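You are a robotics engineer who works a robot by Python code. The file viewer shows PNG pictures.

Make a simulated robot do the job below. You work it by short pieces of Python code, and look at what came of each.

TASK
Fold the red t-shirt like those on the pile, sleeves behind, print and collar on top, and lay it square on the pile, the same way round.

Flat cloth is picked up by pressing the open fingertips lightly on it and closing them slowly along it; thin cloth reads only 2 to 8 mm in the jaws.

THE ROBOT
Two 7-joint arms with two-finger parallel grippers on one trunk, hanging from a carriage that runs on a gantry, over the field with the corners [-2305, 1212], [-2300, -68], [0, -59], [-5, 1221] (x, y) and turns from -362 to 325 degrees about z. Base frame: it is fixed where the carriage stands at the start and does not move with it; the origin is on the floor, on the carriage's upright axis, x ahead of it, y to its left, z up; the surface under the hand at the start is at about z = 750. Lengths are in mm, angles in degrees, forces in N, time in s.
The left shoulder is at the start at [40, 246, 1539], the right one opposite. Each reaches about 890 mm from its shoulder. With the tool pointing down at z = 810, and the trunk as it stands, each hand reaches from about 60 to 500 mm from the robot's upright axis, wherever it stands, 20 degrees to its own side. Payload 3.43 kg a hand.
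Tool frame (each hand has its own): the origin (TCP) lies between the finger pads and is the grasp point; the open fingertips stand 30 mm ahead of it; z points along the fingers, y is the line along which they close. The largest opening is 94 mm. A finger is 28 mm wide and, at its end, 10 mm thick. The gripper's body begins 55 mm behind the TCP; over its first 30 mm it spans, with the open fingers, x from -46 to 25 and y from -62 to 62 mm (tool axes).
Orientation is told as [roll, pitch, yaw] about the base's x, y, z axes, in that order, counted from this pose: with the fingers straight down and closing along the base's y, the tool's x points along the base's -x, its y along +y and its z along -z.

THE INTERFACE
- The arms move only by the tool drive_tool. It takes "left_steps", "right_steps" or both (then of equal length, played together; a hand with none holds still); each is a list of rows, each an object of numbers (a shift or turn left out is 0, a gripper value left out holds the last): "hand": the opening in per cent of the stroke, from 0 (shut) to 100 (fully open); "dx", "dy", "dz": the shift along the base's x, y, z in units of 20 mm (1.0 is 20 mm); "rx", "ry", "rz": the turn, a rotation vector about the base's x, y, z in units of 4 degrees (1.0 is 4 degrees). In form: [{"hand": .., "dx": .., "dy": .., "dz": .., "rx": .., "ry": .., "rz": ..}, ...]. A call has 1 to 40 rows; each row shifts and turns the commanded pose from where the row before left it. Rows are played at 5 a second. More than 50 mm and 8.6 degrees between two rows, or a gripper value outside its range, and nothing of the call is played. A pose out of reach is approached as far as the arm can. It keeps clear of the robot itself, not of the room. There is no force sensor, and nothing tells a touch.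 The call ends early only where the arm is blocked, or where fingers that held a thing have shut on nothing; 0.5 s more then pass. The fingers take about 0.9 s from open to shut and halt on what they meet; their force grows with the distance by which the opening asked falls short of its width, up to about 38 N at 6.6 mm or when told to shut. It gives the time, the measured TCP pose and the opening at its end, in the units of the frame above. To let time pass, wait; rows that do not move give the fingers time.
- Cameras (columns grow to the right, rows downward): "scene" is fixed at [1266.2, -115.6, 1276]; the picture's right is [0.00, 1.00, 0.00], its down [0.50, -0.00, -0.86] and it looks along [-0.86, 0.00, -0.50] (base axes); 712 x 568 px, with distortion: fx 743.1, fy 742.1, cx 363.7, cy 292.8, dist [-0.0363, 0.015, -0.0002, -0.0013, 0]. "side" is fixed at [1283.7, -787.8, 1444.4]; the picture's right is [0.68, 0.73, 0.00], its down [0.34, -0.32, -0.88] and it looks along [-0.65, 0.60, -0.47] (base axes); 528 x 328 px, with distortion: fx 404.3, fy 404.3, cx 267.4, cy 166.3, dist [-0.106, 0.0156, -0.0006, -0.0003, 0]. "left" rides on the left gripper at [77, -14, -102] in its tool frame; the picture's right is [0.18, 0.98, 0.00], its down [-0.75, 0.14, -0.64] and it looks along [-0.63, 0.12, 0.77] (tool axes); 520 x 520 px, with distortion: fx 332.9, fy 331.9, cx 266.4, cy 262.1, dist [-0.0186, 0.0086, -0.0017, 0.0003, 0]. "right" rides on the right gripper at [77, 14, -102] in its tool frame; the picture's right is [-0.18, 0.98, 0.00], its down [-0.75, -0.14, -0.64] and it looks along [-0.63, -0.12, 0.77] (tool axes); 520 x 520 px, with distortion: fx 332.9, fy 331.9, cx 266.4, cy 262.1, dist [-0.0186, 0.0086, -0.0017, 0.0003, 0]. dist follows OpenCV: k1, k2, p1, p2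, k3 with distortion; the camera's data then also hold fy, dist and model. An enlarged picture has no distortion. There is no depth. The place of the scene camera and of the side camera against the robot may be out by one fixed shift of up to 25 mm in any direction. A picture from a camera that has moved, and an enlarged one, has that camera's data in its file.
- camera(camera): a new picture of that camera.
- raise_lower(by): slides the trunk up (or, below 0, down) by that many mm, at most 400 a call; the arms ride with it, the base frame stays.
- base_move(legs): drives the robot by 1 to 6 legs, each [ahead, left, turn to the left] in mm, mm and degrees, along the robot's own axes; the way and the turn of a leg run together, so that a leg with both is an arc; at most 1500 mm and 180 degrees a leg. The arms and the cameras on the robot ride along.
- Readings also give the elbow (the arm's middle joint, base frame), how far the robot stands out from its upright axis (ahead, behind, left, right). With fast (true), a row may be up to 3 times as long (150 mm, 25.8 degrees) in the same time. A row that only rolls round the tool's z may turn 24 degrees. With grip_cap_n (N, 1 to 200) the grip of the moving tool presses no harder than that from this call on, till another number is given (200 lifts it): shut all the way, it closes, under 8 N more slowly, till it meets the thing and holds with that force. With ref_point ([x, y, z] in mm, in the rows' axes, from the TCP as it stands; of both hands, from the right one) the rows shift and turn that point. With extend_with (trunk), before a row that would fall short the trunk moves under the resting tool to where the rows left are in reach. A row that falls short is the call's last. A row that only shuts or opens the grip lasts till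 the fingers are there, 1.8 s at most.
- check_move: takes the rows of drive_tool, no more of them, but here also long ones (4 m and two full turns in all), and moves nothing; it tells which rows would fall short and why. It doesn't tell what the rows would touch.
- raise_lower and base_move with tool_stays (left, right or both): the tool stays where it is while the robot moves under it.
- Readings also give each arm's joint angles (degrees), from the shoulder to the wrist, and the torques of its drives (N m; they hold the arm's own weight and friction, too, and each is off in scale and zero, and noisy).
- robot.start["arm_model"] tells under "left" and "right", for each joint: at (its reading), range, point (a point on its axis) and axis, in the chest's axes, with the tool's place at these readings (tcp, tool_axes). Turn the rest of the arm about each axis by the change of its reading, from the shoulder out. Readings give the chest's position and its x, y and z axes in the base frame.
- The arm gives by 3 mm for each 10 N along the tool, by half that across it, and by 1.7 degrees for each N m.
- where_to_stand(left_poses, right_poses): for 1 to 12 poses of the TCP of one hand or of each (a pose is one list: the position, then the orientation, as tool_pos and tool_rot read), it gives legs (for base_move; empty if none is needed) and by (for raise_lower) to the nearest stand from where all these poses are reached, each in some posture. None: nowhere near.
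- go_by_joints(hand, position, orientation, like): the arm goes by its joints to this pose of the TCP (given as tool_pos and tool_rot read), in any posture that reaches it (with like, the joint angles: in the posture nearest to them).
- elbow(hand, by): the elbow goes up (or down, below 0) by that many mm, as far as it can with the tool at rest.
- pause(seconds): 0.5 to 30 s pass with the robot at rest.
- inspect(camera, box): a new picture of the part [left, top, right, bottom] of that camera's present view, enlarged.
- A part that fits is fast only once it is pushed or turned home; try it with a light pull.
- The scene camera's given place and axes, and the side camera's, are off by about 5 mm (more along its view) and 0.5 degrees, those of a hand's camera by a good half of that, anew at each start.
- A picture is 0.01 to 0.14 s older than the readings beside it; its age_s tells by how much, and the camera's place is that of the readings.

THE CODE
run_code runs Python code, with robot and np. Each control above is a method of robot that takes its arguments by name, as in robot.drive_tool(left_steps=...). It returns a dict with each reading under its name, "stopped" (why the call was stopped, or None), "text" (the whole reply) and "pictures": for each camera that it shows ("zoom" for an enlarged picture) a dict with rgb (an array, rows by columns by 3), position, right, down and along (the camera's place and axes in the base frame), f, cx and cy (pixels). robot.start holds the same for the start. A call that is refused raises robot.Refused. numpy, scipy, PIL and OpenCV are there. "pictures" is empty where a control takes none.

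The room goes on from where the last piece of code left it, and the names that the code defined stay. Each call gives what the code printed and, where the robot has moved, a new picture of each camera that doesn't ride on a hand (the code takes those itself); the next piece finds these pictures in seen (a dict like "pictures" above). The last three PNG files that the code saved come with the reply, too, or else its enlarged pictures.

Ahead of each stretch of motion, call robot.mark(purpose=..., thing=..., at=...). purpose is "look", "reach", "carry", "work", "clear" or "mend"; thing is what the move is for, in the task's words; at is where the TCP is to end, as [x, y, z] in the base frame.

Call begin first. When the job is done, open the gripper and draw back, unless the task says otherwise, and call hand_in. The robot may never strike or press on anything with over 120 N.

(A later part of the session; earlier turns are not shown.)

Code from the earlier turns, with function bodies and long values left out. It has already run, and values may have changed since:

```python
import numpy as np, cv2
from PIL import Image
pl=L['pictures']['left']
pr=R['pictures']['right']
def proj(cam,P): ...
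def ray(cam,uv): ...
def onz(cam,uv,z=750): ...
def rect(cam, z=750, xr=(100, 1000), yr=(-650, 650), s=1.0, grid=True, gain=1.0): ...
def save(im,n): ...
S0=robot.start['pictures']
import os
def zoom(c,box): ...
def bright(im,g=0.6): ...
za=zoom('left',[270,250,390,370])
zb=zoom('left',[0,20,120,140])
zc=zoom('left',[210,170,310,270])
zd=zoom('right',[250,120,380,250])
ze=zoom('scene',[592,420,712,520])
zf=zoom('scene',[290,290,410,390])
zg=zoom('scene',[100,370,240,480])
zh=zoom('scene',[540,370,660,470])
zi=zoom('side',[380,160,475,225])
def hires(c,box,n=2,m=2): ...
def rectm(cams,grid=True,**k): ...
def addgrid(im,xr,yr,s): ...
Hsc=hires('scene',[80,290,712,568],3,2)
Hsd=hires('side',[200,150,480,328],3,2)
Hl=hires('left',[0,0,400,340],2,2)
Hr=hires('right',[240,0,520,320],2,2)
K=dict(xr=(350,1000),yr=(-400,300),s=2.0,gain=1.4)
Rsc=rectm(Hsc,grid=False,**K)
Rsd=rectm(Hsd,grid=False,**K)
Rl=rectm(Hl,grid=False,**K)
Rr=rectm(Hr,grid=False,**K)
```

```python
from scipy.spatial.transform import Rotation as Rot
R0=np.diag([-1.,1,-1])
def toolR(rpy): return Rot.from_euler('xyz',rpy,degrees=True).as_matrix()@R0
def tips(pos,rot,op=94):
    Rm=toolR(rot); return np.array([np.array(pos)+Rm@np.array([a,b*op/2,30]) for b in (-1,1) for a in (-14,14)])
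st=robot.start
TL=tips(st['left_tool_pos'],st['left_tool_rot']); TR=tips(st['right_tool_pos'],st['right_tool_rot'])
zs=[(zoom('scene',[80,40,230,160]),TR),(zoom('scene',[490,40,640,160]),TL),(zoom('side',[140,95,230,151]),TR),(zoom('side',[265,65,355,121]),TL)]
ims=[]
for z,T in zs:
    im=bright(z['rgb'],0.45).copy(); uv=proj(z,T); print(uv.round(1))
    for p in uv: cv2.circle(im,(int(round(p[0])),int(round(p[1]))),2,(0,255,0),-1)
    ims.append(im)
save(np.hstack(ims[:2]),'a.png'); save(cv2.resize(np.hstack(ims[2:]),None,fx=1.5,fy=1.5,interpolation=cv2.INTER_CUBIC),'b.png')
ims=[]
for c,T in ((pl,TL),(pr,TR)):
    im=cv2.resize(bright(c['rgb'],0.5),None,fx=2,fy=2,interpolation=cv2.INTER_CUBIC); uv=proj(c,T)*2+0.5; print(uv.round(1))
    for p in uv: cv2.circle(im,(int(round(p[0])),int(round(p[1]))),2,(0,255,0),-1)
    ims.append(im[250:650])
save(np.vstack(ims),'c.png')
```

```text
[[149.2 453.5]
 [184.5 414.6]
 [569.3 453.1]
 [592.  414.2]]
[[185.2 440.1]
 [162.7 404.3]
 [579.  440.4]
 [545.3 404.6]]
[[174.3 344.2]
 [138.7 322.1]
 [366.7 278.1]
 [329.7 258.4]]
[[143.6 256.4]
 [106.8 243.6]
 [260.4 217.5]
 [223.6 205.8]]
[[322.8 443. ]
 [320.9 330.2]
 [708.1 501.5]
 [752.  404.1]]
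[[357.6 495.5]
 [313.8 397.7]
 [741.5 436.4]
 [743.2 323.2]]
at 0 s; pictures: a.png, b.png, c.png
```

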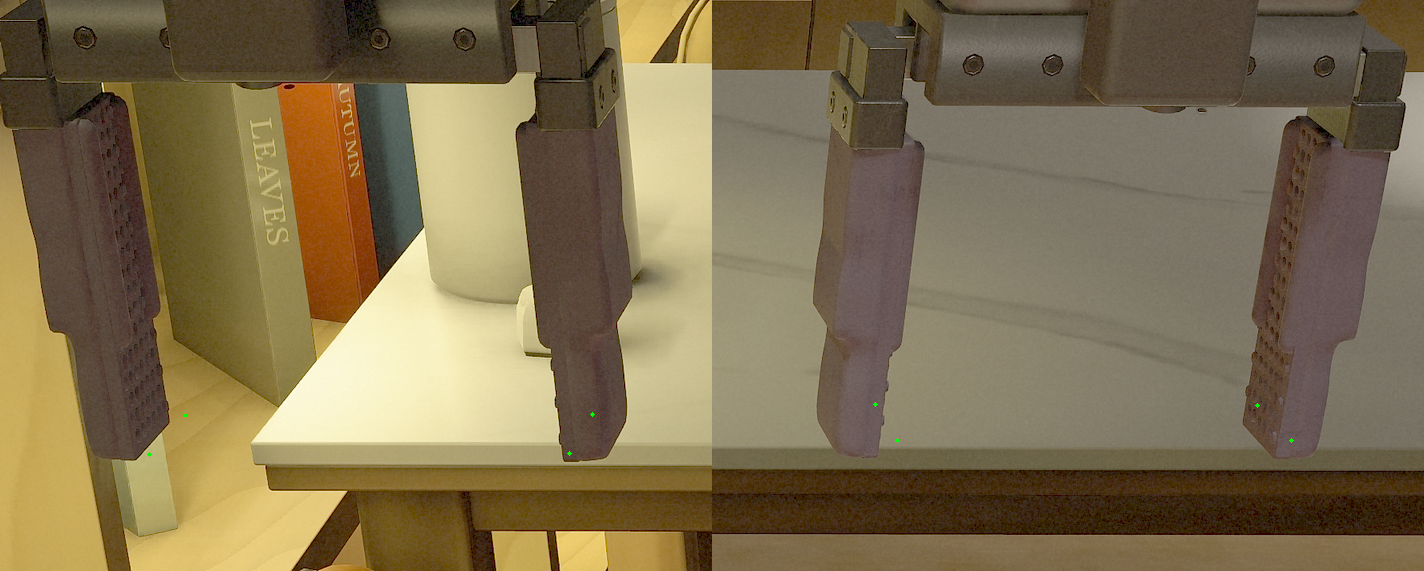

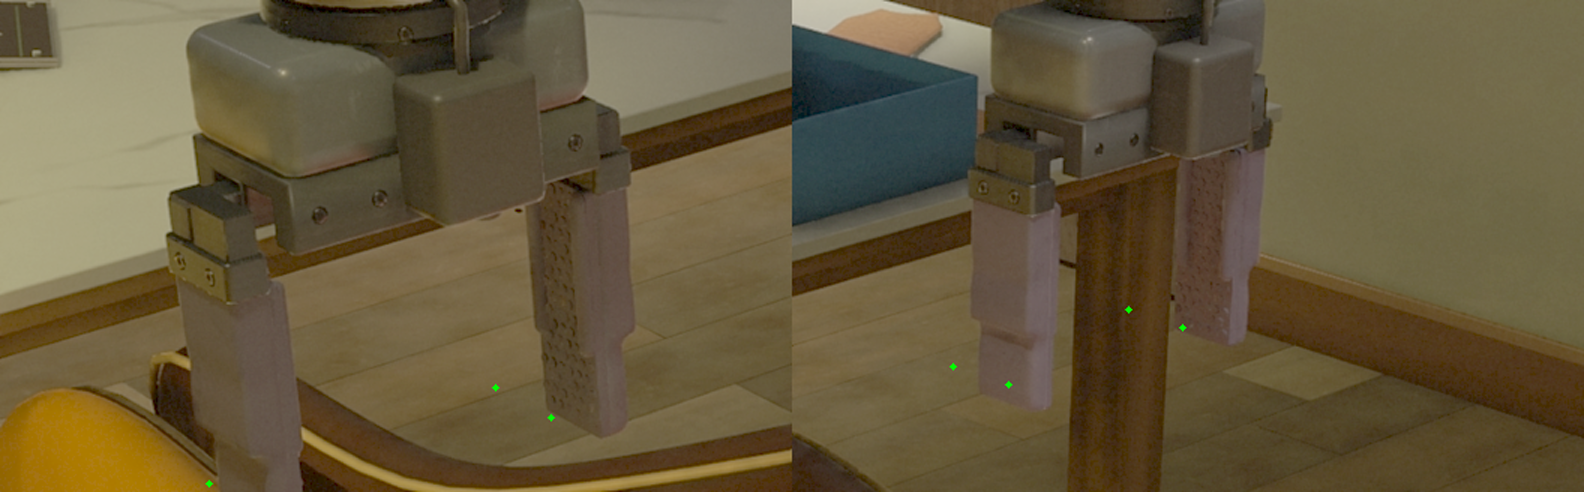

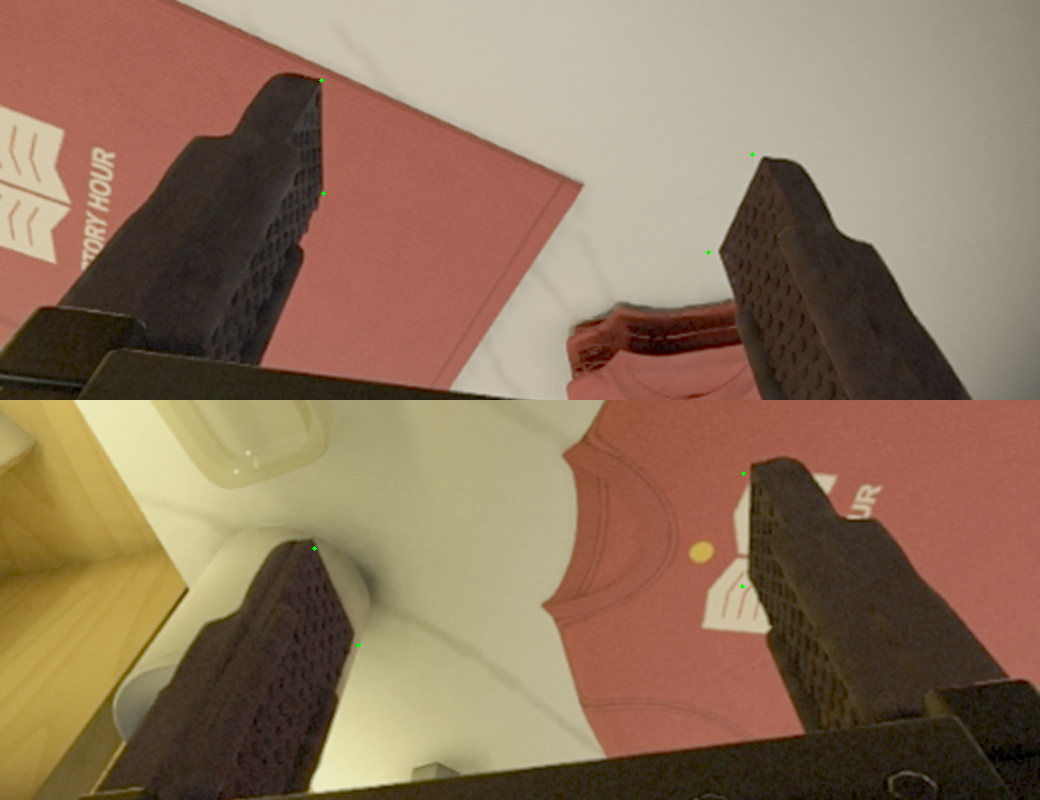

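```python
from scipy.optimize import least_squares
def p2w(c,r): return np.array([350+r/2,-400+c/2,750.])
obs={'scene':dict(dot=(299,634),b1=(299,766),b2=(402,797),b3=(370,523),b4=(472,553),arm=(600,345),hem=(1156,515),c1=(129,466),c2=(65,688),s1=(275,303),s2=(97,899),v1=(820,363),v2=(1163,602)),
'side':dict(dot=(312,670),b1=(311,802),b2=(414,833),b3=(384,560),b4=(487,590),arm=(611,381),hem=(1175,554),c1=(142,502),c2=(75,722),s1=(289,338),s2=(104,936),v1=(829,397),v2=(1176,642)),
'right':dict(dot=(310,629),b1=(308,760),b4=(484,549),arm=(611,335),c1=(140,457),c2=(74,677),s1=(284,294),s2=(104,885)),
'left':dict(b4=(476,561),b2=(404,806),arm=(607,344),hem=(1170,515),v1=(834,354),v2=(1185,598))}
C0={'scene':S0['scene'],'side':S0['side'],'left':pl,'right':pr}
def nrm(cam,d): return np.array([d@cam['right'],d@cam['down']])/(d@cam['along'])
O=[(c,k,nrm(C0[c],p2w(*v)-C0[c]['position'])) for c in obs for k,v in obs[c].items()]
TL=tips(st['left_tool_pos'],st['left_tool_rot'],96); TR=tips(st['right_tool_pos'],st['right_tool_rot'],96)
F=[]
def addF(c,cam,uv,P): F.append((c,P,nrm(C0[c],ray(cam,[uv])[0])))
for uv,i in (((136,460),0),((167,424),1),((563,461),2)): addF('scene',zs[0][0],uv,TR[i])
for uv,i in (((165,458),0),((564,458),2),((531,424),3)): addF('scene',zs[1][0],uv,TL[i])
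for uv,i in (((402,291),2),((365,272),3)): addF('side',zs[2][0],uv,TR[i])
for uv,i in (((292,230.7),2),((256.7,218),3)): addF('side',zs[3][0],uv,TL[i])
for uv,i in (((321,330),1),((764,407),3),((720,501),2)): addF('left',pl,(np.array(uv)-.5)/2,TL[i])
for uv,i in (((312,389),1),((354,484),0),((751,314),3)): addF('right',pr,(np.array(uv)-.5)/2,TR[i])
names=list(obs['scene']); cn=list(C0)
def adj(cam,p):
    c=dict(cam); Rm=Rot.from_rotvec(np.radians(p[3:6])).as_matrix(); c['position']=cam['position']+p[:3]
    for k in ('right','down','along'): c[k]=Rm@cam[k]
    return c
def res(x):
    cs={c:adj(C0[c],x[6*i:6*i+6]) for i,c in enumerate(cn)}
    sh=x[24:27]; zt=x[27]; P=x[28:].reshape(-1,3); r=[]
    for c,k,n in O:
        d=P[names.index(k)]-cs[c]['position']; r+=list((nrm(cs[c],d)-n)*np.linalg.norm(d)/(2.0 if k[0]=='v' else 0.7))
    for c,Q,n in F:
        d=Q-cs[c]['position']; r+=list((nrm(cs[c],d)-n)*np.linalg.norm(d)/1.0)
    for i,c in enumerate(cn):
        if i<2: r+=list((x[6*i:6*i+3]-sh)/5)+list(x[6*i+3:6*i+6]/0.4)
        else: r+=list(x[6*i:6*i+3]/2)+list(x[6*i+3:6*i+6]/0.25)
    r+=list(sh/12)+[(zt-750)/10]
    for k,p in zip(names,P): r.append((p[2]-zt-(0 if k[0]=='v' else 2.5))/(0.2 if k[0]=='v' else (0.5 if k[0] in 'bd' else 2)))
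    return np.array(r)
x0=np.r_[np.zeros(27),750,np.array([p2w(*obs['scene'][k]) for k in names]).ravel()]
so=least_squares(res,x0,loss='soft_l1'); x=so.x
cov=np.linalg.inv(so.jac.T@so.jac)
print(so.cost,'zt',x[27],np.sqrt(cov[27,27])); print(x[:24].reshape(4,6).round(2))
LM={k:p for k,p in zip(names,x[28:].reshape(-1,3))}
for k in LM: print(k,LM[k].round(1))
CAL={c:x[6*i:6*i+6] for i,c in enumerate(cn)}
```

```text
12.885421456190937 zt 749.3829020885311 0.9541856669634273
[[ 1.330e+00 -1.050e+00  3.780e+00  3.400e-01 -1.000e-02 -1.700e-01]
 [-1.394e+01 -1.530e+00  2.600e-01  1.000e-01  1.000e-01  2.900e-01]
 [ 5.900e-01 -1.610e+00 -4.300e-01  1.800e-01  1.500e-01 -1.000e-01]
 [ 1.130e+00 -4.100e-01  9.700e-01 -1.500e-01 -2.300e-01  3.000e-02]]
dot [ 666.9 -246.8  751.9]
b1 [ 732.8 -247.2  751.8]
b2 [ 748.  -195.7  751.8]
b3 [ 611.3 -211.2  751.9]
b4 [ 626.6 -159.9  752.2]
arm [520.1 -96.  751. ]
hem [605.8 184.  752.3]
c1 [ 581.8 -331.7  750.8]
c2 [ 692.5 -364.7  750.4]
s1 [ 499.8 -259.   751.2]
s2 [ 798.3 -349.2  749.6]
v1 [525.9  15.7 749.4]
v2 [647.2 189.9 749.4]
at 0 s; pictures: none, as the robot has not moved
```

```python
# hand-camera corrections kept in camera axes
def camR(c): return np.array([c['right'],c['down'],c['along']]).T
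CALc={h:(camR(C0[h]).T@CAL[h][:3],camR(C0[h]).T@CAL[h][3:]) for h in ('left','right')}
def fix(name,cam):
    if name in ('scene','side'): return adj(cam,CAL[name])
    Rm=camR(cam); return adj(cam,np.r_[Rm@CALc[name][0],Rm@CALc[name][1]])
def Z(name,box): return fix(name,zoom(name,box))
def cam(name): return fix(name,robot.camera(camera=name)['pictures'][name])
def tri(*pairs):
    A=np.zeros((3,3)); b=np.zeros(3); Ls=[]
    for c,uv in pairs:
        d=ray(c,[uv])[0]; d/=np.linalg.norm(d); M=np.eye(3)-np.outer(d,d); A+=M; b+=M@c['position']; Ls.append((M,c['position']))
    P=np.linalg.solve(A,b); return P.round(1),[round(float(np.linalg.norm(M@(P-o))),1) for M,o in Ls]
fa=fix('left',za); fi=fix('side',zi); fe=fix('scene',ze)
print('top collar tip',tri((fa,(175,216)),(fi,(45,119))))
print('top shoulder corner',tri((fa,(60,287)),(fi,(58,143)),(fe,(616,192))))
print('bottom collar tip',tri((fa,(171,123)),(fi,(27,168))))
print('bottom shoulder',tri((fa,(60,189)),(fe,(544,339))))
Hp=[Z('side',[380,160,430,195]),Z('side',[425,160,475,195]),Z('side',[380,190,430,225]),Z('side',[425,190,475,225])]
save(rectm(Hp,z=803,xr=(640,1000),yr=(130,520),s=3,gain=1.8),'a.png')
save(rectm([fix('side',c) for c in Hsd],z=751.5,xr=(350,1000),yr=(-400,300),s=2,gain=1.4),'b.png')
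save(rect(fix('side',S0['side']),xr=(-900,1400),yr=(-800,1400),s=0.5,gain=2.5),'c.png')
```

```text
top collar tip (array([715.1, 235.5, 798.1]), [0.5, 0.5])
top shoulder corner (array([748. , 201.6, 806.6]), [1.3, 3.2, 2.9])
bottom collar tip (array([707.9, 236.2, 757.5]), [0.8, 0.8])
bottom shoulder (array([742.8, 202.4, 764.6]), [0.2, 0.2])
at 0 s; pictures: a.png, b.png, c.png
```

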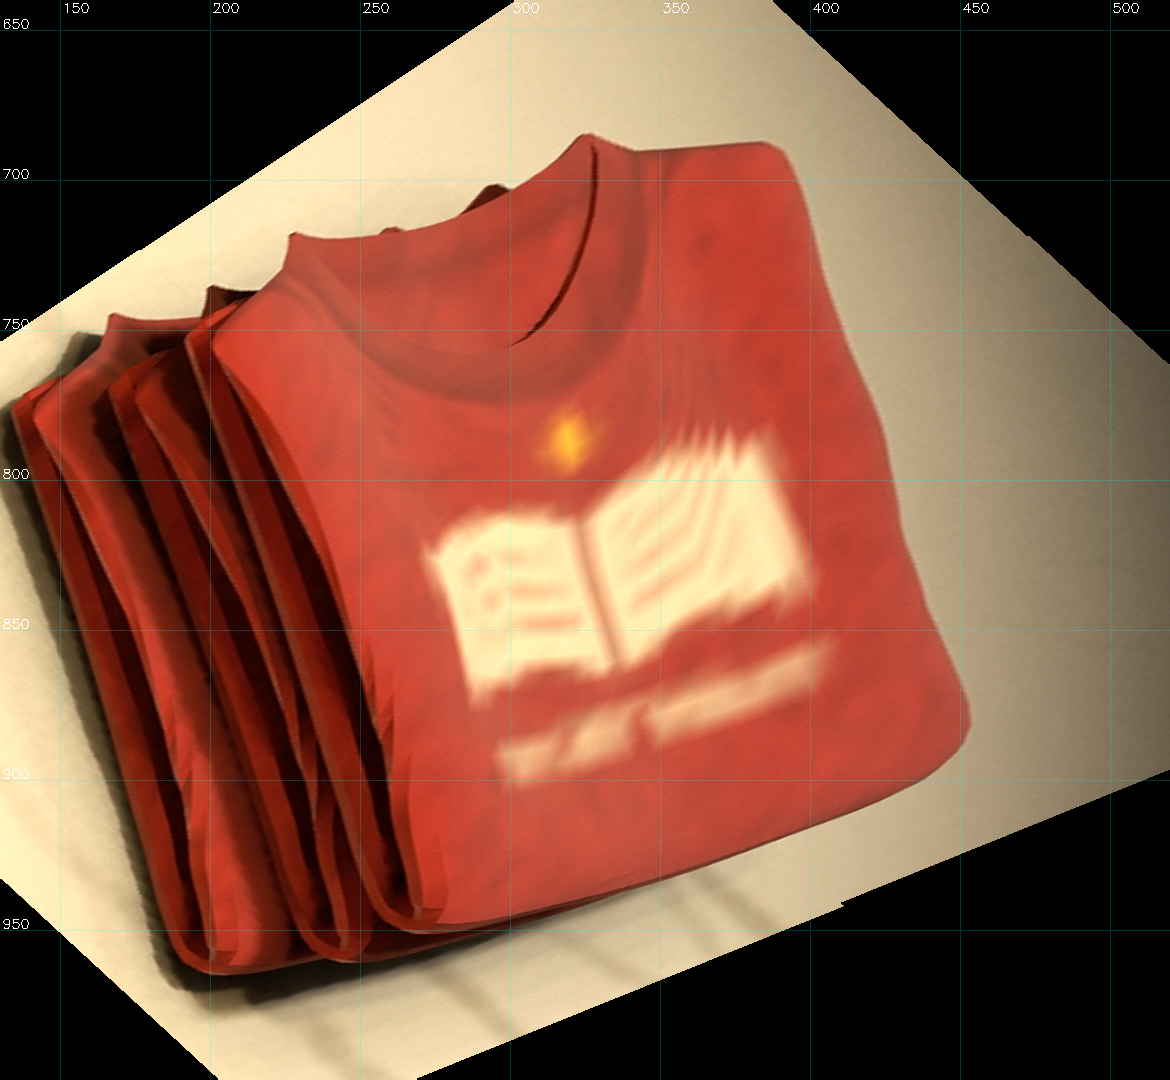

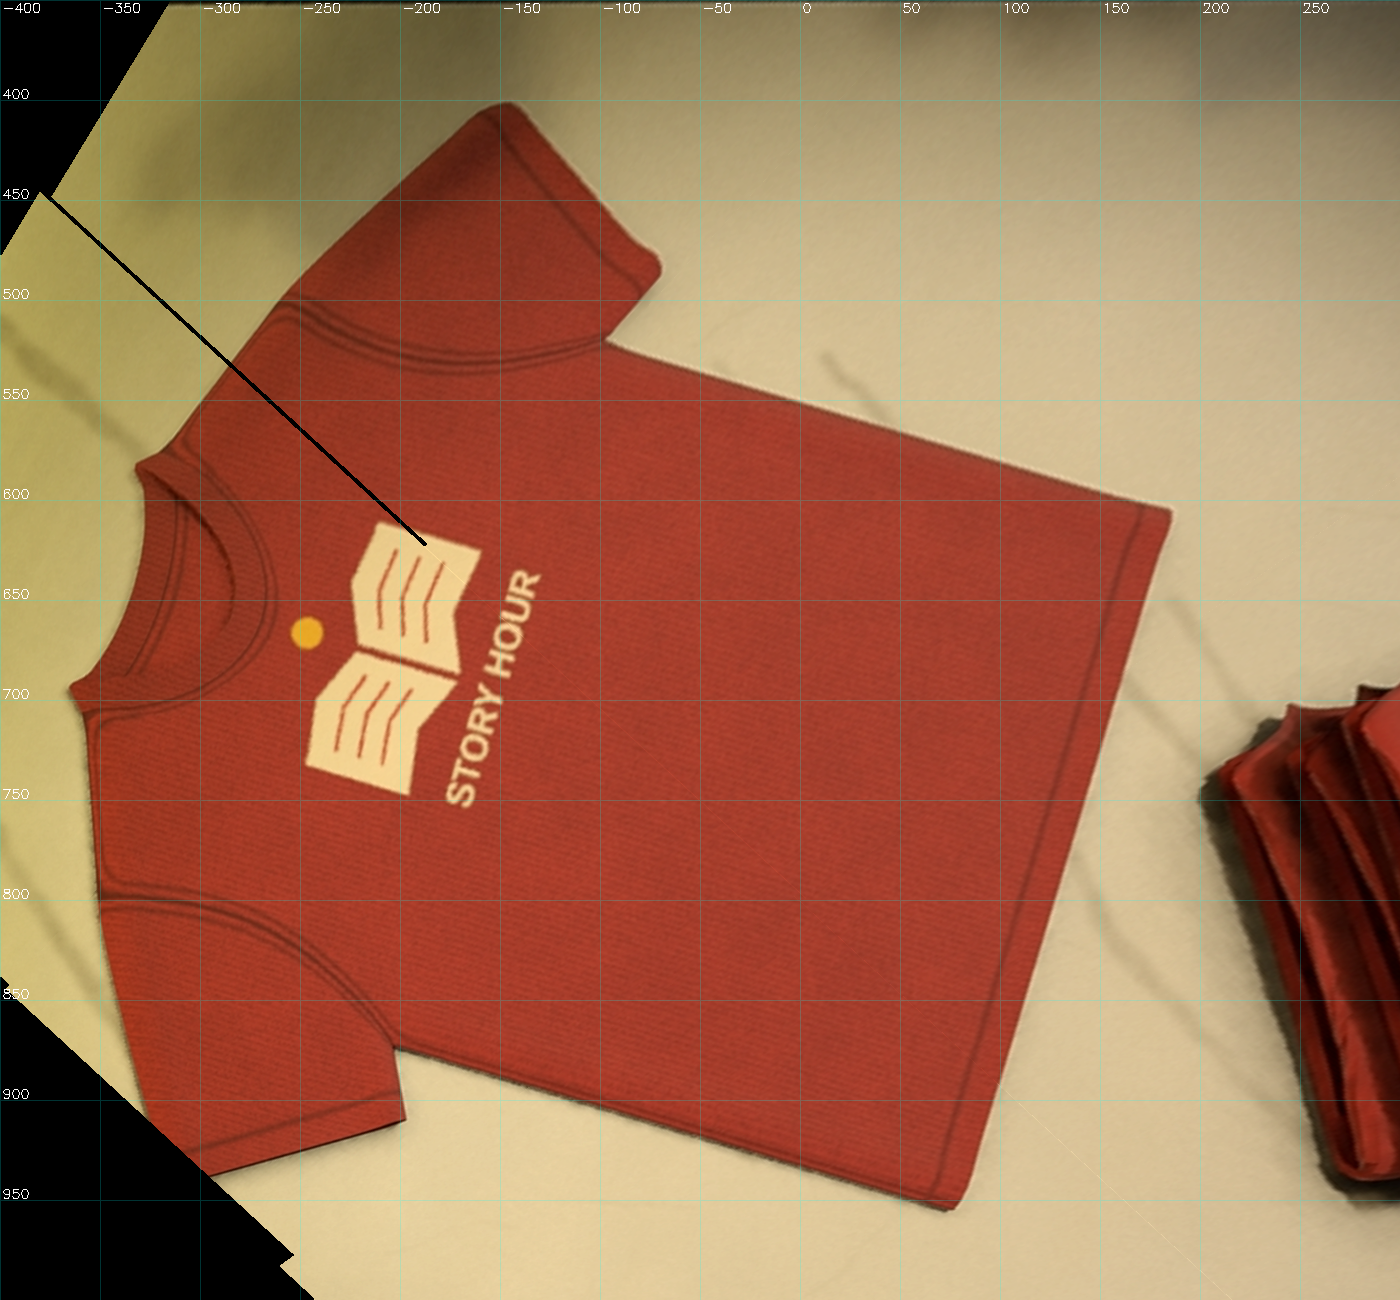

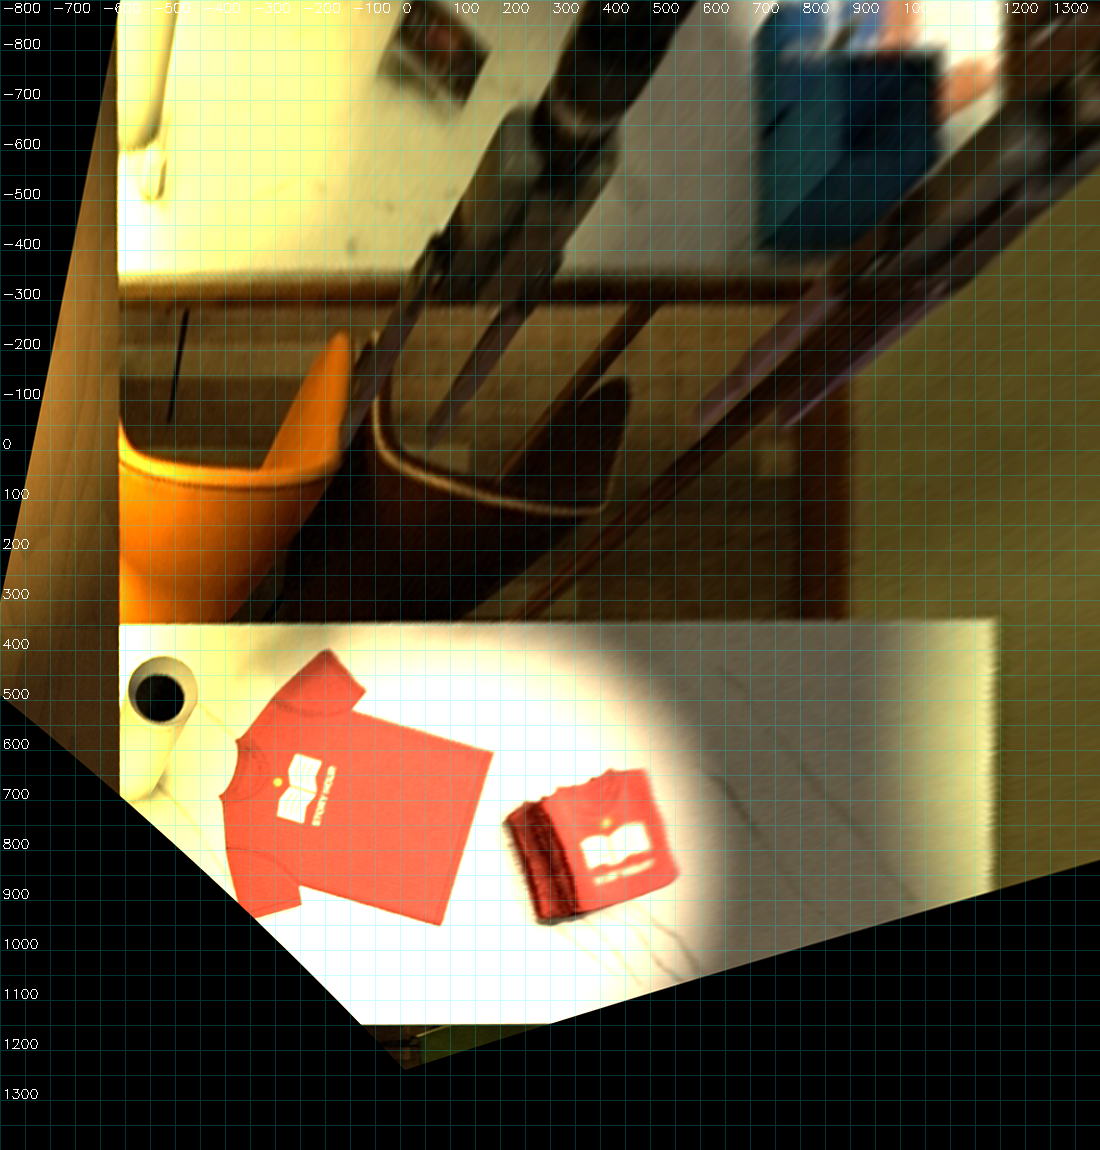

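```python
AM=robot.start['arm_model']
def fk(h,q):
    m=AM[h]; Rm=np.eye(3); t=np.zeros(3); pts=[]
    for i in range(7):
        a=np.array(m['axis'][i]); a/=np.linalg.norm(a); p=np.array(m['point'][i])
        pts.append(Rm@p+t)
        Ri=Rot.from_rotvec(a*np.radians(q[i]-m['at'][i])).as_matrix()
        t=t+Rm@(p-Ri@p); Rm=Rm@Ri
    return Rm@np.array(m['tcp'])+t, Rm@np.array(m['tool_axes']).T, np.array(pts)
def Rz(a): return Rot.from_euler('z',a,degrees=True).as_matrix()
def ik(h,pos,Rm,base,q0=None,w=0.02):
    # base = x,y,heading,shoulder z
    B=Rz(base[2]); o=np.array([base[0],base[1],base[3]]); p=B.T@(np.array(pos)-o); Rt=B.T@Rm
    rg=np.array(AM[h]['range']); q0=np.clip(np.array(AM[h]['at'] if q0 is None else q0,float),rg[:,0]+1.1,rg[:,1]-1.1)
    def f(q):
        a,b,_=fk(h,q); return np.r_[a-p,Rot.from_matrix(b@Rt.T).as_rotvec()*200,(q-q0)*w]
    s=least_squares(f,q0,bounds=(rg[:,0]+1,rg[:,1]-1))
    e=f(s.x); pts=fk(h,s.x)[2]
    return s.x.round(0),round(np.linalg.norm(e[:3]),1),round(np.degrees(np.linalg.norm(e[3:6])/200),1),(B@pts[3]+o).round(0)
def frame(o,ang):
    # ang: direction of v (across); u = v turned +90
    v=np.array([np.cos(np.radians(ang)),np.sin(np.radians(ang)),0]); u=np.array([-v[1],v[0],0]); o=np.array([o[0],o[1],0.])
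    return (lambda a,b,z=0: o+a*u+b*v+np.array([0,0,z])),u,v
P0,u0,v0=frame((637.1,-348.2),-16.8)
P1,u1,v1=frame((658,-210),12)
def tilt(axis,deg,Rm): return Rot.from_rotvec(np.array(axis)*np.radians(deg)).as_matrix()@Rm
for zs_ in (1150,1100):
  print('shoulder',zs_)
  for nm,h,p,Rm,b in [
   ('grip','left',P0(484,-100,780),toolR([0,0,-106.8]),(0,-2,0)),('grip','right',P0(45,-100,780),toolR([0,0,73.2]),(0,-2,0)),
   ('lift','left',P0(484,-100,1150),toolR([0,0,-106.8]),(0,-2,0)),('lift','right',P0(45,-100,1150),toolR([0,0,73.2]),(0,-2,0)),
   ('hang','left',P1(484,-290,1150),toolR([0,0,-78]),(0,-2,12)),('hang','right',P1(45,-290,1150),toolR([0,0,102]),(0,-2,12)),
   ('hangT','left',P1(484,-310,1140),tilt(u1,-40,toolR([0,0,-78])),(0,-2,12)),('hangT','right',P1(45,-310,1140),tilt(u1,-40,toolR([0,0,102])),(0,-2,12)),
   ('end','left',P1(484,73,788),toolR([0,0,-78]),(0,-2,12)),('end','right',P1(45,73,788),toolR([0,0,102]),(0,-2,12)),
   ('op2','left',P1(484,-165,780),toolR([0,0,-78]),(0,-2,12)),('op2','right',P1(130,-260,780),toolR([0,0,102]),(0,-2,12))]:
    print(nm,h,p.round(),ik(h,p,Rm,b+(zs_,)))
print(robot.where_to_stand(left_poses=[list(P0(484,-100,780))+[0,0,-106.8]],right_poses=[list(P0(45,-100,780))+[0,0,73.2]])['text'])
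```

```text
shoulder 1150
grip left [681. 144. 780.] (array([ 56.,  -5.,  -1.,  36., -35., -93., -68.]), np.float64(0.0), np.float64(0.0), array([338., 216., 987.]))
grip right [ 554. -276.  780.] (array([  26.,   -4.,   12.,   88.,  -21., -114.,  -63.]), np.float64(0.0), np.float64(0.0), array([ 216., -233.,  859.]))
lift left [ 681.  144. 1150.] (array([ 104.,  -13.,  -15.,    3.,   46., -114., -142.]), np.float64(3.2), np.float64(0.0), array([ 352.,  161., 1258.]))
lift right [ 554. -276. 1150.] (array([  47.,    2.,    2.,  105.,   -0., -114.,  -76.]), np.float64(84.9), np.float64(38.3), array([ 309., -263.,  942.]))
hang left [ 274.  203. 1150.] (array([  17.,   -6.,  -20.,  143.,   -0., -114.,  -69.]), np.float64(172.8), np.float64(46.7), array([119., 226., 837.]))
hang right [ 365. -226. 1150.] (array([  17.,    3.,   10.,  143.,   -0., -114., -100.]), np.float64(185.7), np.float64(46.1), array([ 220., -230.,  835.]))
hangT left [ 254.  199. 1140.] (array([  30.,    6.,  -28.,  143.,   -0., -114.,  -61.]), np.float64(168.0), np.float64(17.3), array([172., 305., 870.]))
hangT right [ 345. -230. 1140.] (array([  26.,   -4.,   14.,  143.,   -0., -114., -105.]), np.float64(182.3), np.float64(15.0), array([ 262., -184.,  860.]))
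end left [629. 279. 788.] (array([ 53.,  -6.,   0.,  43., -32., -97., -53.]), np.float64(0.0), np.float64(0.0), array([276., 274., 971.]))
end right [ 720. -151.  788.] (array([ 51.,   5.,  10.,  46., -33., -99., -67.]), np.float64(0.0), np.float64(0.0), array([ 372., -207.,  962.]))
op2 left [396. 229. 780.] (array([   5.,   -1.,  -14.,  113.,   -0., -114.,  -75.]), np.float64(9.4), np.float64(4.5), array([ 51., 244., 816.]))
op2 right [ 377. -137.  780.] (array([ -13.,    1.,   -7.,  132.,   -0., -114.,  -83.]), np.float64(9.7), np.float64(4.8), array([  46., -249.,  813.]))
shoulder 1100
grip left [681. 144. 780.] (array([  57.,   -7.,    4.,   42.,  -38., -101.,  -67.]), np.float64(0.0), np.float64(0.0), array([339., 208., 941.]))
grip right [ 554. -276.  780.] (array([  25.,    1.,    3.,   94.,   -0., -114.,  -76.]), np.float64(13.5), np.float64(5.4), array([ 214., -258.,  808.]))
lift left [ 681.  144. 1150.] (array([ 108.,   -6.,   13.,    3.,  -28., -114.,  -71.]), np.float64(1.5), np.float64(0.0), array([ 351.,  217., 1235.]))
lift right [ 554. -276. 1150.] (array([  54.,    3.,    2.,  101.,   -0., -114.,  -76.]), np.float64(95.6), np.float64(41.5), array([ 333., -264.,  928.]))
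hang left [ 274.  203. 1150.] (array([  24.,   -9.,  -19.,  143.,   -0., -114.,  -69.]), np.float64(177.6), np.float64(54.3), array([159., 220., 807.]))
hang right [ 365. -226. 1150.] (array([  25.,    4.,    9.,  143.,   -0., -114., -100.]), np.float64(190.3), np.float64(54.0), array([ 262., -229.,  806.]))
hangT left [ 254.  199. 1140.] (array([  36.,    2.,  -25.,  143.,   -0., -114.,  -65.]), np.float64(169.2), np.float64(24.9), array([207., 290., 843.]))
hangT right [ 345. -230. 1140.] (array([  34.,   -1.,   13.,  143.,   -0., -114., -103.]), np.float64(183.2), np.float64(23.2), array([ 302., -188.,  837.]))
end left [629. 279. 788.] (array([  54.,   -8.,    4.,   49.,  -33., -105.,  -54.]), np.float64(0.0), np.float64(0.0), array([280., 264., 926.]))
end right [ 720. -151.  788.] (array([  53.,    3.,   13.,   52.,  -34., -106.,  -67.]), np.float64(0.0), np.float64(0.0), array([ 376., -196.,  919.]))
op2 left [396. 229. 780.] (array([   5.,   -1.,  -14.,  119.,   -0., -114.,  -75.]), np.float64(21.8), np.float64(10.7), array([ 50., 244., 766.]))
op2 right [ 377. -137.  780.] (array([ -14.,    2.,   -7.,  139.,   -0., -114.,  -83.]), np.float64(22.0), np.float64(10.9), array([  42., -251.,  764.]))
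legs: [[0.0, 0.0, -15.0]]
by: -500.0
at 0 s; pictures: scene, side
```

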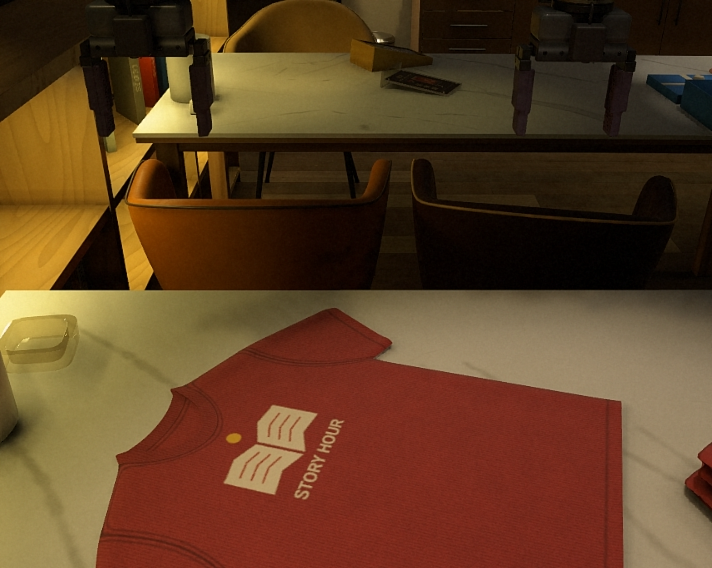

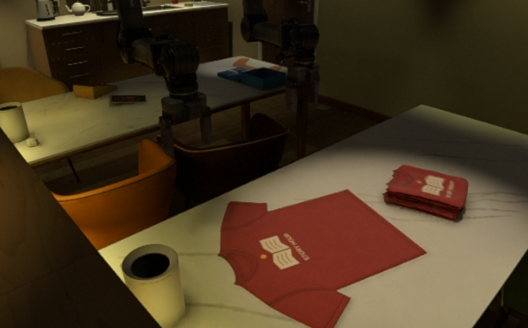

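```python
def rowsto(p0,R0_,p1,R1_,n=1):
    d=(np.array(p1)-np.array(p0))/20/n; r=np.degrees(Rot.from_matrix(R1_@R0_.T).as_rotvec())/4/n
    return [dict(dx=d[0],dy=d[1],dz=d[2],rx=r[0],ry=r[1],rz=r[2]) for _ in range(n)]
pR=np.array(st['right_tool_pos']); RR=toolR(st['right_tool_rot'])
def chk(p,Rm,zsh):
    p=np.array(p,float)+[0,0,1539-zsh]
    r=robot.check_move(right_steps=rowsto(pR,RR,p,Rm,6)); return r
r=chk([380,-246,780],toolR([0,0,90]),1150); print(r.keys()); print(r['text'])
for p in ([380,-246,780],[380,-246,850],[380,-246,950],[550,-246,900],[550,-246,1000],[550,-246,1150],[700,-246,780],[720,-246,780]):
    print(p,chk(p,toolR([0,0,90]),1200)['text'])
```

```text
dict_keys(['stopped', 'text', 'right hand would fall short', 'pictures'])
right hand would fall short: row 1, 2, 3, 4, 5, 6 (row 1: the arm would meet the robot's body; short by 26.0 mm and 14.0 degrees; another posture of the arm reaches the last pose; with extend_with the robot looks for a place from which the rows are in reach)
[380, -246, 780] right hand would fall short: row 1, 2, 3, 4, 5, 6 (row 1: the arm would meet the robot's body; short by 21.0 mm and 13.0 degrees; another posture of the arm reaches the last pose; with extend_with the robot looks for a place from which the rows are in reach)
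[380, -246, 850] right hand would fall short: row 1, 2, 3, 4, 5, 6 (row 1: the arm would meet the robot's body; short by 28.0 mm and 14.0 degrees; another posture of the arm reaches the last pose; with extend_with the robot looks for a place from which the rows are in reach)
[380, -246, 950] right hand would fall short: row 1, 2, 3, 4, 5, 6 (row 1: the arm would meet the robot's body; short by 42.0 mm and 15.0 degrees; another posture of the arm reaches the last pose; with extend_with the robot looks for a place from which the rows are in reach)
[550, -246, 900] right hand would fall short: row 1, 2, 3, 4, 5, 6 (row 1: the arm would meet the robot's body; short by 30.0 mm and 14.0 degrees; another posture of the arm reaches the last pose; with extend_with the robot looks for a place from which the rows are in reach)
[550, -246, 1000] right hand would fall short: row 1, 2, 3, 4, 5, 6 (row 1: the arm would meet the robot's body; short by 46.0 mm and 14.0 degrees; another posture of the arm reaches the last pose; with extend_with the robot looks for a place from which the rows are in reach)
[550, -246, 1150] right hand would fall short: row 1, 2, 3, 4, 5, 6 (row 1: the arm would meet the robot's body; short by 71.0 mm and 15.0 degrees; another posture of the arm reaches the last pose; with extend_with the robot looks for a place from which the rows are in reach)
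[700, -246, 780] every row is in reach
[720, -246, 780] right hand would fall short: row 6 (row 6: the arm is stretched; short by 19.0 mm and 7.0 degrees; the last pose is in reach with the trunk moved by -50.0 mm; with extend_with the robot looks for a place from which the rows are in reach)
at 0 s; pictures: scene, side
```

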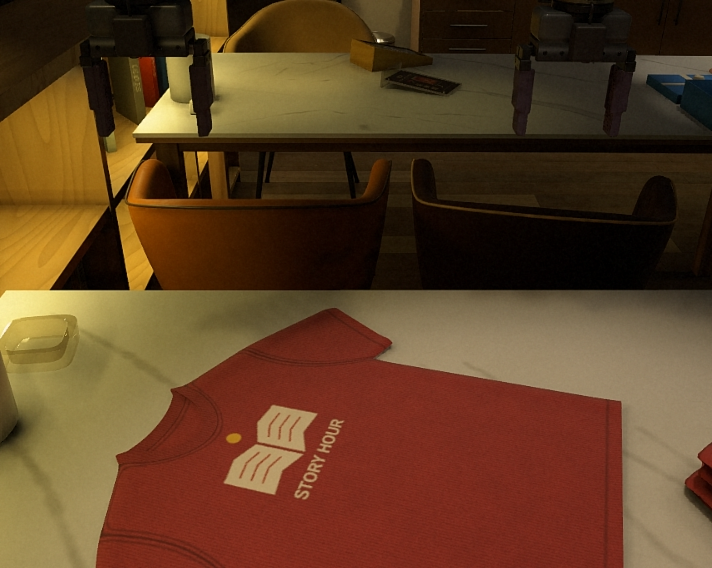

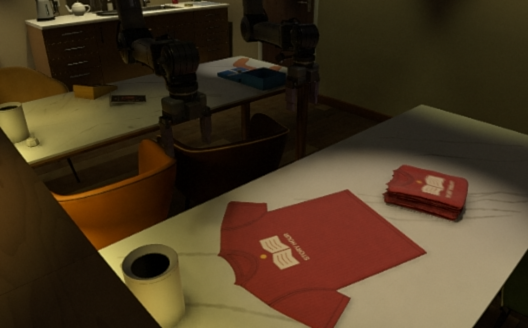

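```python
def chk(p,Rm,zsh,yaw,h='right'):
    p=np.array(p,float)+[0,0,1539-zsh]
    p0=np.array(st[h+'_tool_pos']); Ra=toolR(st[h+'_tool_rot']); pm=np.array([520,p[1],1000.]); Rb=toolR([0,0,yaw])
    rows=rowsto(p0,Ra,pm,Ra,2)+rowsto(pm,Ra,pm,Rb,8)+rowsto(pm,Rb,p,Rm,10)
    return robot.check_move(**{h+'_steps':rows})['text'][:260]
for yaw in (90,-90,0):
  for p in ([380,-246,780],[380,-246,850],[550,-246,900],[550,-246,1000],[700,-246,780]):
    print(yaw,p,chk(p,toolR([0,0,yaw]),1200,yaw))
```

```text
90 [380, -246, 780] every row is in reach
90 [380, -246, 850] every row is in reach
90 [550, -246, 900] right hand would fall short: row 18, 19, 20 (row 18: joint 6 at its end (1 is at the shoulder); short by 18.0 mm and 0.0 degrees; another posture of the arm reaches the last pose; with extend_with the robot looks for a place from which the rows are in reach)
90 [550, -246, 1000] every row is in reach
90 [700, -246, 780] every row is in reach
-90 [380, -246, 780] every row is in reach
-90 [380, -246, 850] right hand would fall short: row 18, 19, 20 (row 18: joint 6 at its end (1 is at the shoulder); short by 19.0 mm and 0.0 degrees; another posture of the arm reaches the last pose; with extend_with the robot looks for a place from which the rows are in reach)
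-90 [550, -246, 900] right hand would fall short: row 18, 19, 20 (row 18: joint 6 at its end (1 is at the shoulder); short by 17.0 mm and 0.0 degrees; another posture of the arm reaches the last pose; with extend_with the robot looks for a place from which the rows are in reach)
-90 [550, -246, 1000] right hand would fall short: row 16, 17, 18, 19, 20 (row 16: joint 6 at its end (1 is at the shoulder); short by 32.0 mm and 0.0 degrees; another posture of the arm reaches the last pose; with extend_with the robot looks for a place from which the rows are in 
-90 [700, -246, 780] every row is in reach
0 [380, -246, 780] right hand would fall short: row 16, 17, 18, 19, 20 (row 16: the arm would meet the robot's body; short by 6.0 mm and 0.0 degrees; another posture of the arm reaches the last pose; with extend_with the robot looks for a place from which the rows are in reach)
0 [380, -246, 850] right hand would fall short: row 15, 16, 17, 18, 19, 20 (row 15: the arm would meet the robot's body; short by 24.0 mm and 0.0 degrees; another posture of the arm reaches the last pose; with extend_with the robot looks for a place from which the rows are in re
0 [550, -246, 900] right hand would fall short: row 15, 16, 17, 18, 19, 20 (row 15: the arm would meet the robot's body; short by 12.0 mm and 0.0 degrees; another posture of the arm reaches the last pose; with extend_with the robot looks for a place from which the rows are in re
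0 [550, -246, 1000] right hand would fall short: row 14, 15, 16, 17, 18, 19, 20 (row 14: the arm would meet the robot's body; short by 34.0 mm and 0.0 degrees; another posture of the arm reaches the last pose; with extend_with the robot looks for a place from which the rows are i
0 [700, -246, 780] every row is in reach
at 0 s; pictures: scene, side
```

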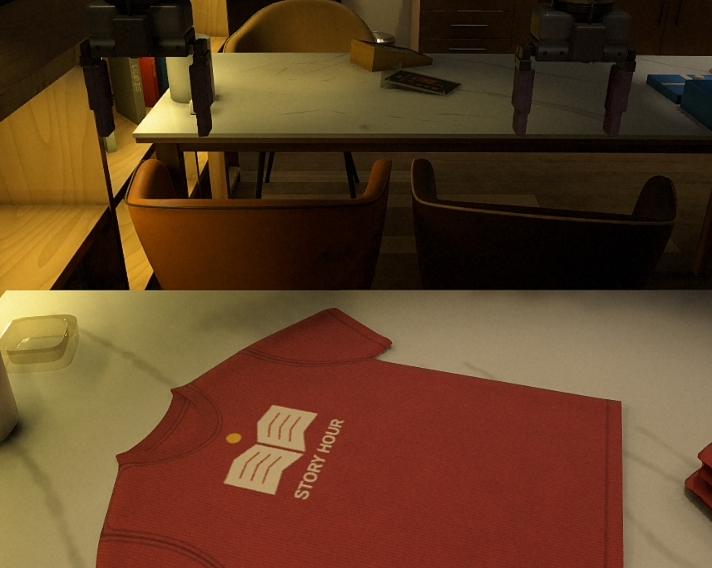

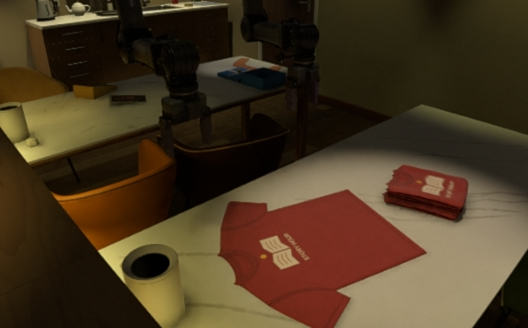

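```python
a=Z('side',[90,0,330,149]); b=Z('side',[30,110,310,284]); c=Z('scene',[380,130,712,290]); d=Z('scene',[90,130,420,290])
save(np.hstack([bright(a['rgb'],0.45),bright(b['rgb'],0.45)]),'a.png')
save(np.hstack([bright(d['rgb'],0.45),bright(c['rgb'],0.45)]),'b.png')
print(proj(a,[[0,0,1300],[0,0,1200],[0,0,1100]]))
sc=fix('scene',S0['scene']); sd=fix('side',S0['side'])
for z in (740,760,780,800,820):
    print(z,onz(sc,[[260,207],[545,215]],z)[:,:2].tolist(),onz(sd,[[120,196],[225,150]],z)[:,:2].tolist())
```

```text
[[215.42561278  15.61961237]
 [221.2390599   80.63705806]
 [226.6800275  141.4887021 ]]
740 [[33.8, -291.8], [64.6, 216.3]] [[114.2, -387.8], [70.8, 84.0]]
760 [[79.5, -285.3], [109.2, 204.0]] [[147.0, -399.2], [104.8, 59.2]]
780 [[125.2, -278.8], [153.8, 191.6]] [[179.8, -410.6], [138.9, 34.4]]
800 [[170.9, -272.3], [198.3, 179.3]] [[212.6, -422.0], [172.9, 9.6]]
820 [[216.6, -265.8], [242.9, 166.9]] [[245.4, -433.4], [206.9, -15.1]]
at 0 s; pictures: a.png, b.png
```

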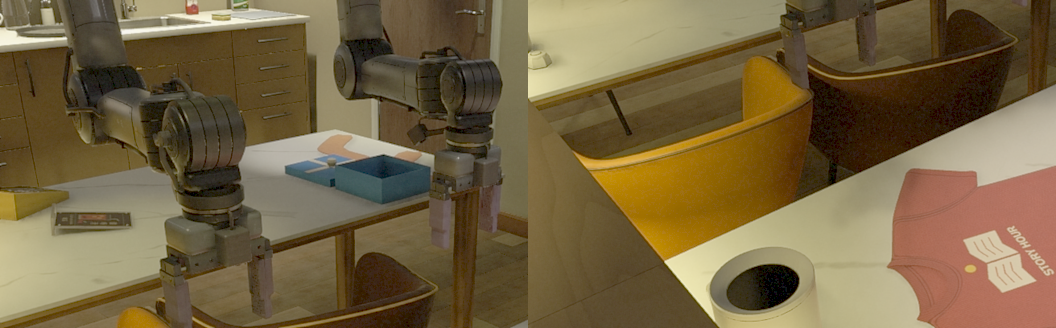

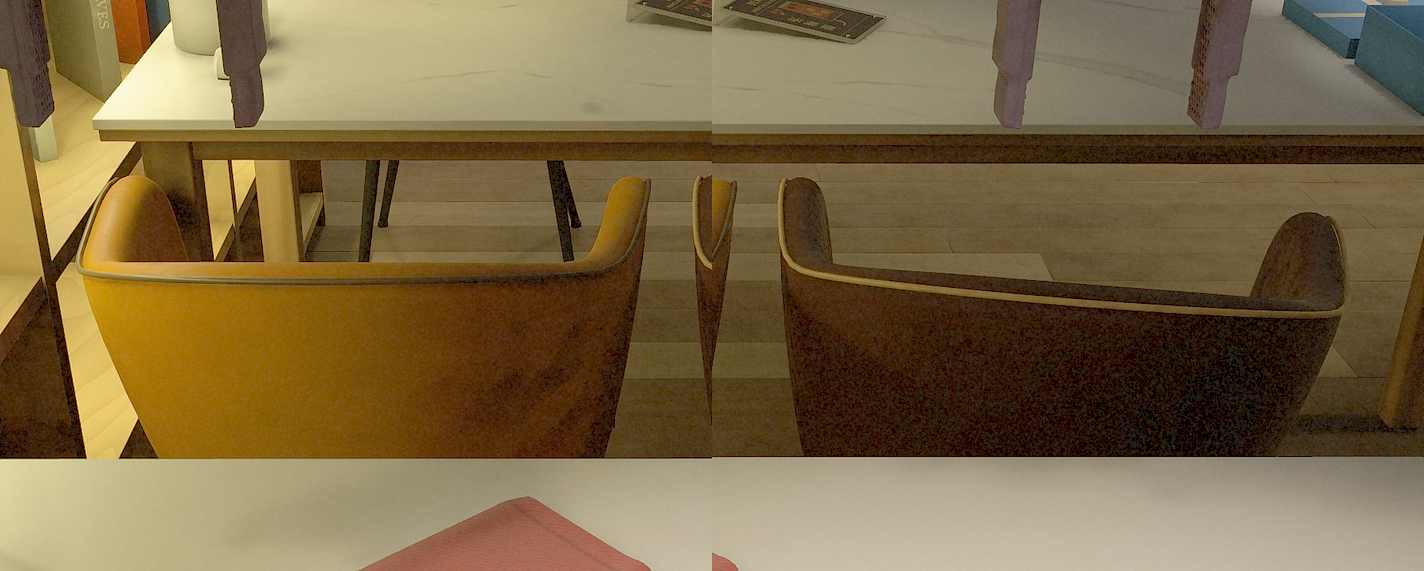

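```python
from scipy.spatial.transform import Slerp
from scipy.interpolate import PchipInterpolator
HS=('left','right'); CMD={}; last={}
def sync(r,hands=HS):
    for h in hands: CMD[h]=(np.array(r[h+'_tool_pos'],float),toolR(r[h+'_tool_rot']))
def show(r):
    global last; last=r
    print('t',r['clock'],'stopped',r['stopped'],'base',r['robot x, y, heading'],'chest z',r['chest position'][2])
    for h in HS:
        print(' ',h,r[h+'_tool_pos'],r[h+'_tool_rot'],'open',r[h+'_opening'],'cmd',CMD[h][0].round(1),'\n     q',r[h+'_joint angles'],'tq',r[h+'_joint torques'],'elbow',r[h+'_elbow'])
def mkrows(h,poses):
    p,Rm=CMD[h]; rows=[]
    for q,Q,op in poses:
        d=(np.array(q)-p)/20; r=np.degrees(Rot.from_matrix(Q@Rm.T).as_rotvec())/4
        row=dict(dx=float(d[0]),dy=float(d[1]),dz=float(d[2]),rx=float(r[0]),ry=float(r[1]),rz=float(r[2]))
        if op is not None: row['hand']=float(np.clip(op/94*100,0,100))
        rows.append(row); p,Rm=np.array(q,float),Q
    return rows
def ease(n,a=0.25):
    t=(np.arange(n)+0.5)/n; v=np.minimum(1,np.minimum(t,1-t)/a*0.75+0.25); return np.cumsum(v)/v.sum()
def path(h,wps,n,op=None,ts=None,a=0.25,start=None):
    # wps: list of (pos,R); smooth through them; op: opening in mm (number, list or None)
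    s0=CMD[h] if start is None else start
    P=np.array([s0[0]]+[w[0] for w in wps],float); Rs=Rot.from_matrix([s0[1]]+[w[1] for w in wps])
    if ts is None:
        L=np.r_[0,np.cumsum(np.maximum(np.linalg.norm(np.diff(P,axis=0),axis=1)/50,np.degrees((Rs[1:]*Rs[:-1].inv()).magnitude())/8.6)+1e-6)]; T=L/L[-1]
    else: T=np.r_[0,ts]
    s=np.clip(ease(n,a),0,1); f=PchipInterpolator(T,P); sl=Slerp(T,Rs)
    ops=op if isinstance(op,(list,tuple,np.ndarray)) else [op]*n
    return [(f(t),sl(min(t,T[-1])).as_matrix(),o) for t,o in zip(s,ops)]
def check(**pp):
    rows={h+'_steps':mkrows(h,pp[h]) for h in pp}
    for k,v in rows.items(): print(k,len(v),'max step',round(max(20*np.linalg.norm([r['dx'],r['dy'],r['dz']]) for r in v),1),round(max(4*np.linalg.norm([r['rx'],r['ry'],r['rz']]) for r in v),1))
    t=robot.check_move(**rows)['text']; print(t); return 'every row' in t and 'short' not in t
def go(kw={},**pp):
    r=robot.drive_tool(**{h+'_steps':mkrows(h,pp[h]) for h in pp},**kw)
    for h in pp: CMD[h]=(np.array(pp[h][-1][0],float),pp[h][-1][1])
    if r['stopped']: print(r['text']); sync(r)
    show(r); return r
sync(st)
gL=P0(484,-101); gR=P0(43,-101); RL=toolR([0,0,-106.8]); RR=toolR([0,0,73.2])
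up=np.array([0,0,1.])
def mid(h,g,Rm,f,z):
    p=CMD[h][0]*(1-f)+g*f; p[2]=z
    return p,Slerp([0,1],Rot.from_matrix([CMD[h][1],Rm]))(f).as_matrix()
pL=path('left',[mid('left',gL,RL,0.5,1070),(gL+up*1134,RL)],17,op=60)
pR_=path('right',[mid('right',gR,RR,0.5,1070),(gR+up*1134,RR)],17,op=60)
if check(left=pL,right=pR_):
    robot.mark(purpose='reach',thing='red t-shirt',at=[float(v) for v in gL+up*780])
    go(left=pL,right=pR_)
    cl,cr=cam('left'),cam('right'); save(bright(np.hstack([cl['rgb'],cr['rgb']])),'a.png')
```

```text
left_steps 17 max step 19.7 7.7
right_steps 17 max step 12.1 5.3
every row is in reach
t 3.9 stopped None base [-0.3, -2.1, 0.1] chest z 1538.8
  left [679.2, 144.9, 1134.4] [-0.1, 0.1, -106.6] open 60.0 cmd [ 680.3  144.3 1134. ] 
     q [58.3, -3.3, -6.3, 26.9, -35.9, -84.1, -64.7] tq [26.41, -1.89, 1.08, 8.52, 0.08, 0.05, -0.03] elbow [343.0, 223.0, 1388.0]
  right [552.4, -278.4, 1133.9] [-0.2, 0.0, 73.2] open 60.0 cmd [ 552.8 -277.8 1134. ] 
     q [25.2, -4.1, 15.7, 83.5, -32.1, -109.6, -55.3] tq [16.83, 2.36, -0.08, 7.79, 0.05, 0.09, 0.09] elbow [211.0, -230.0, 1245.0]
at 4 s; pictures: scene, side, a.png
```

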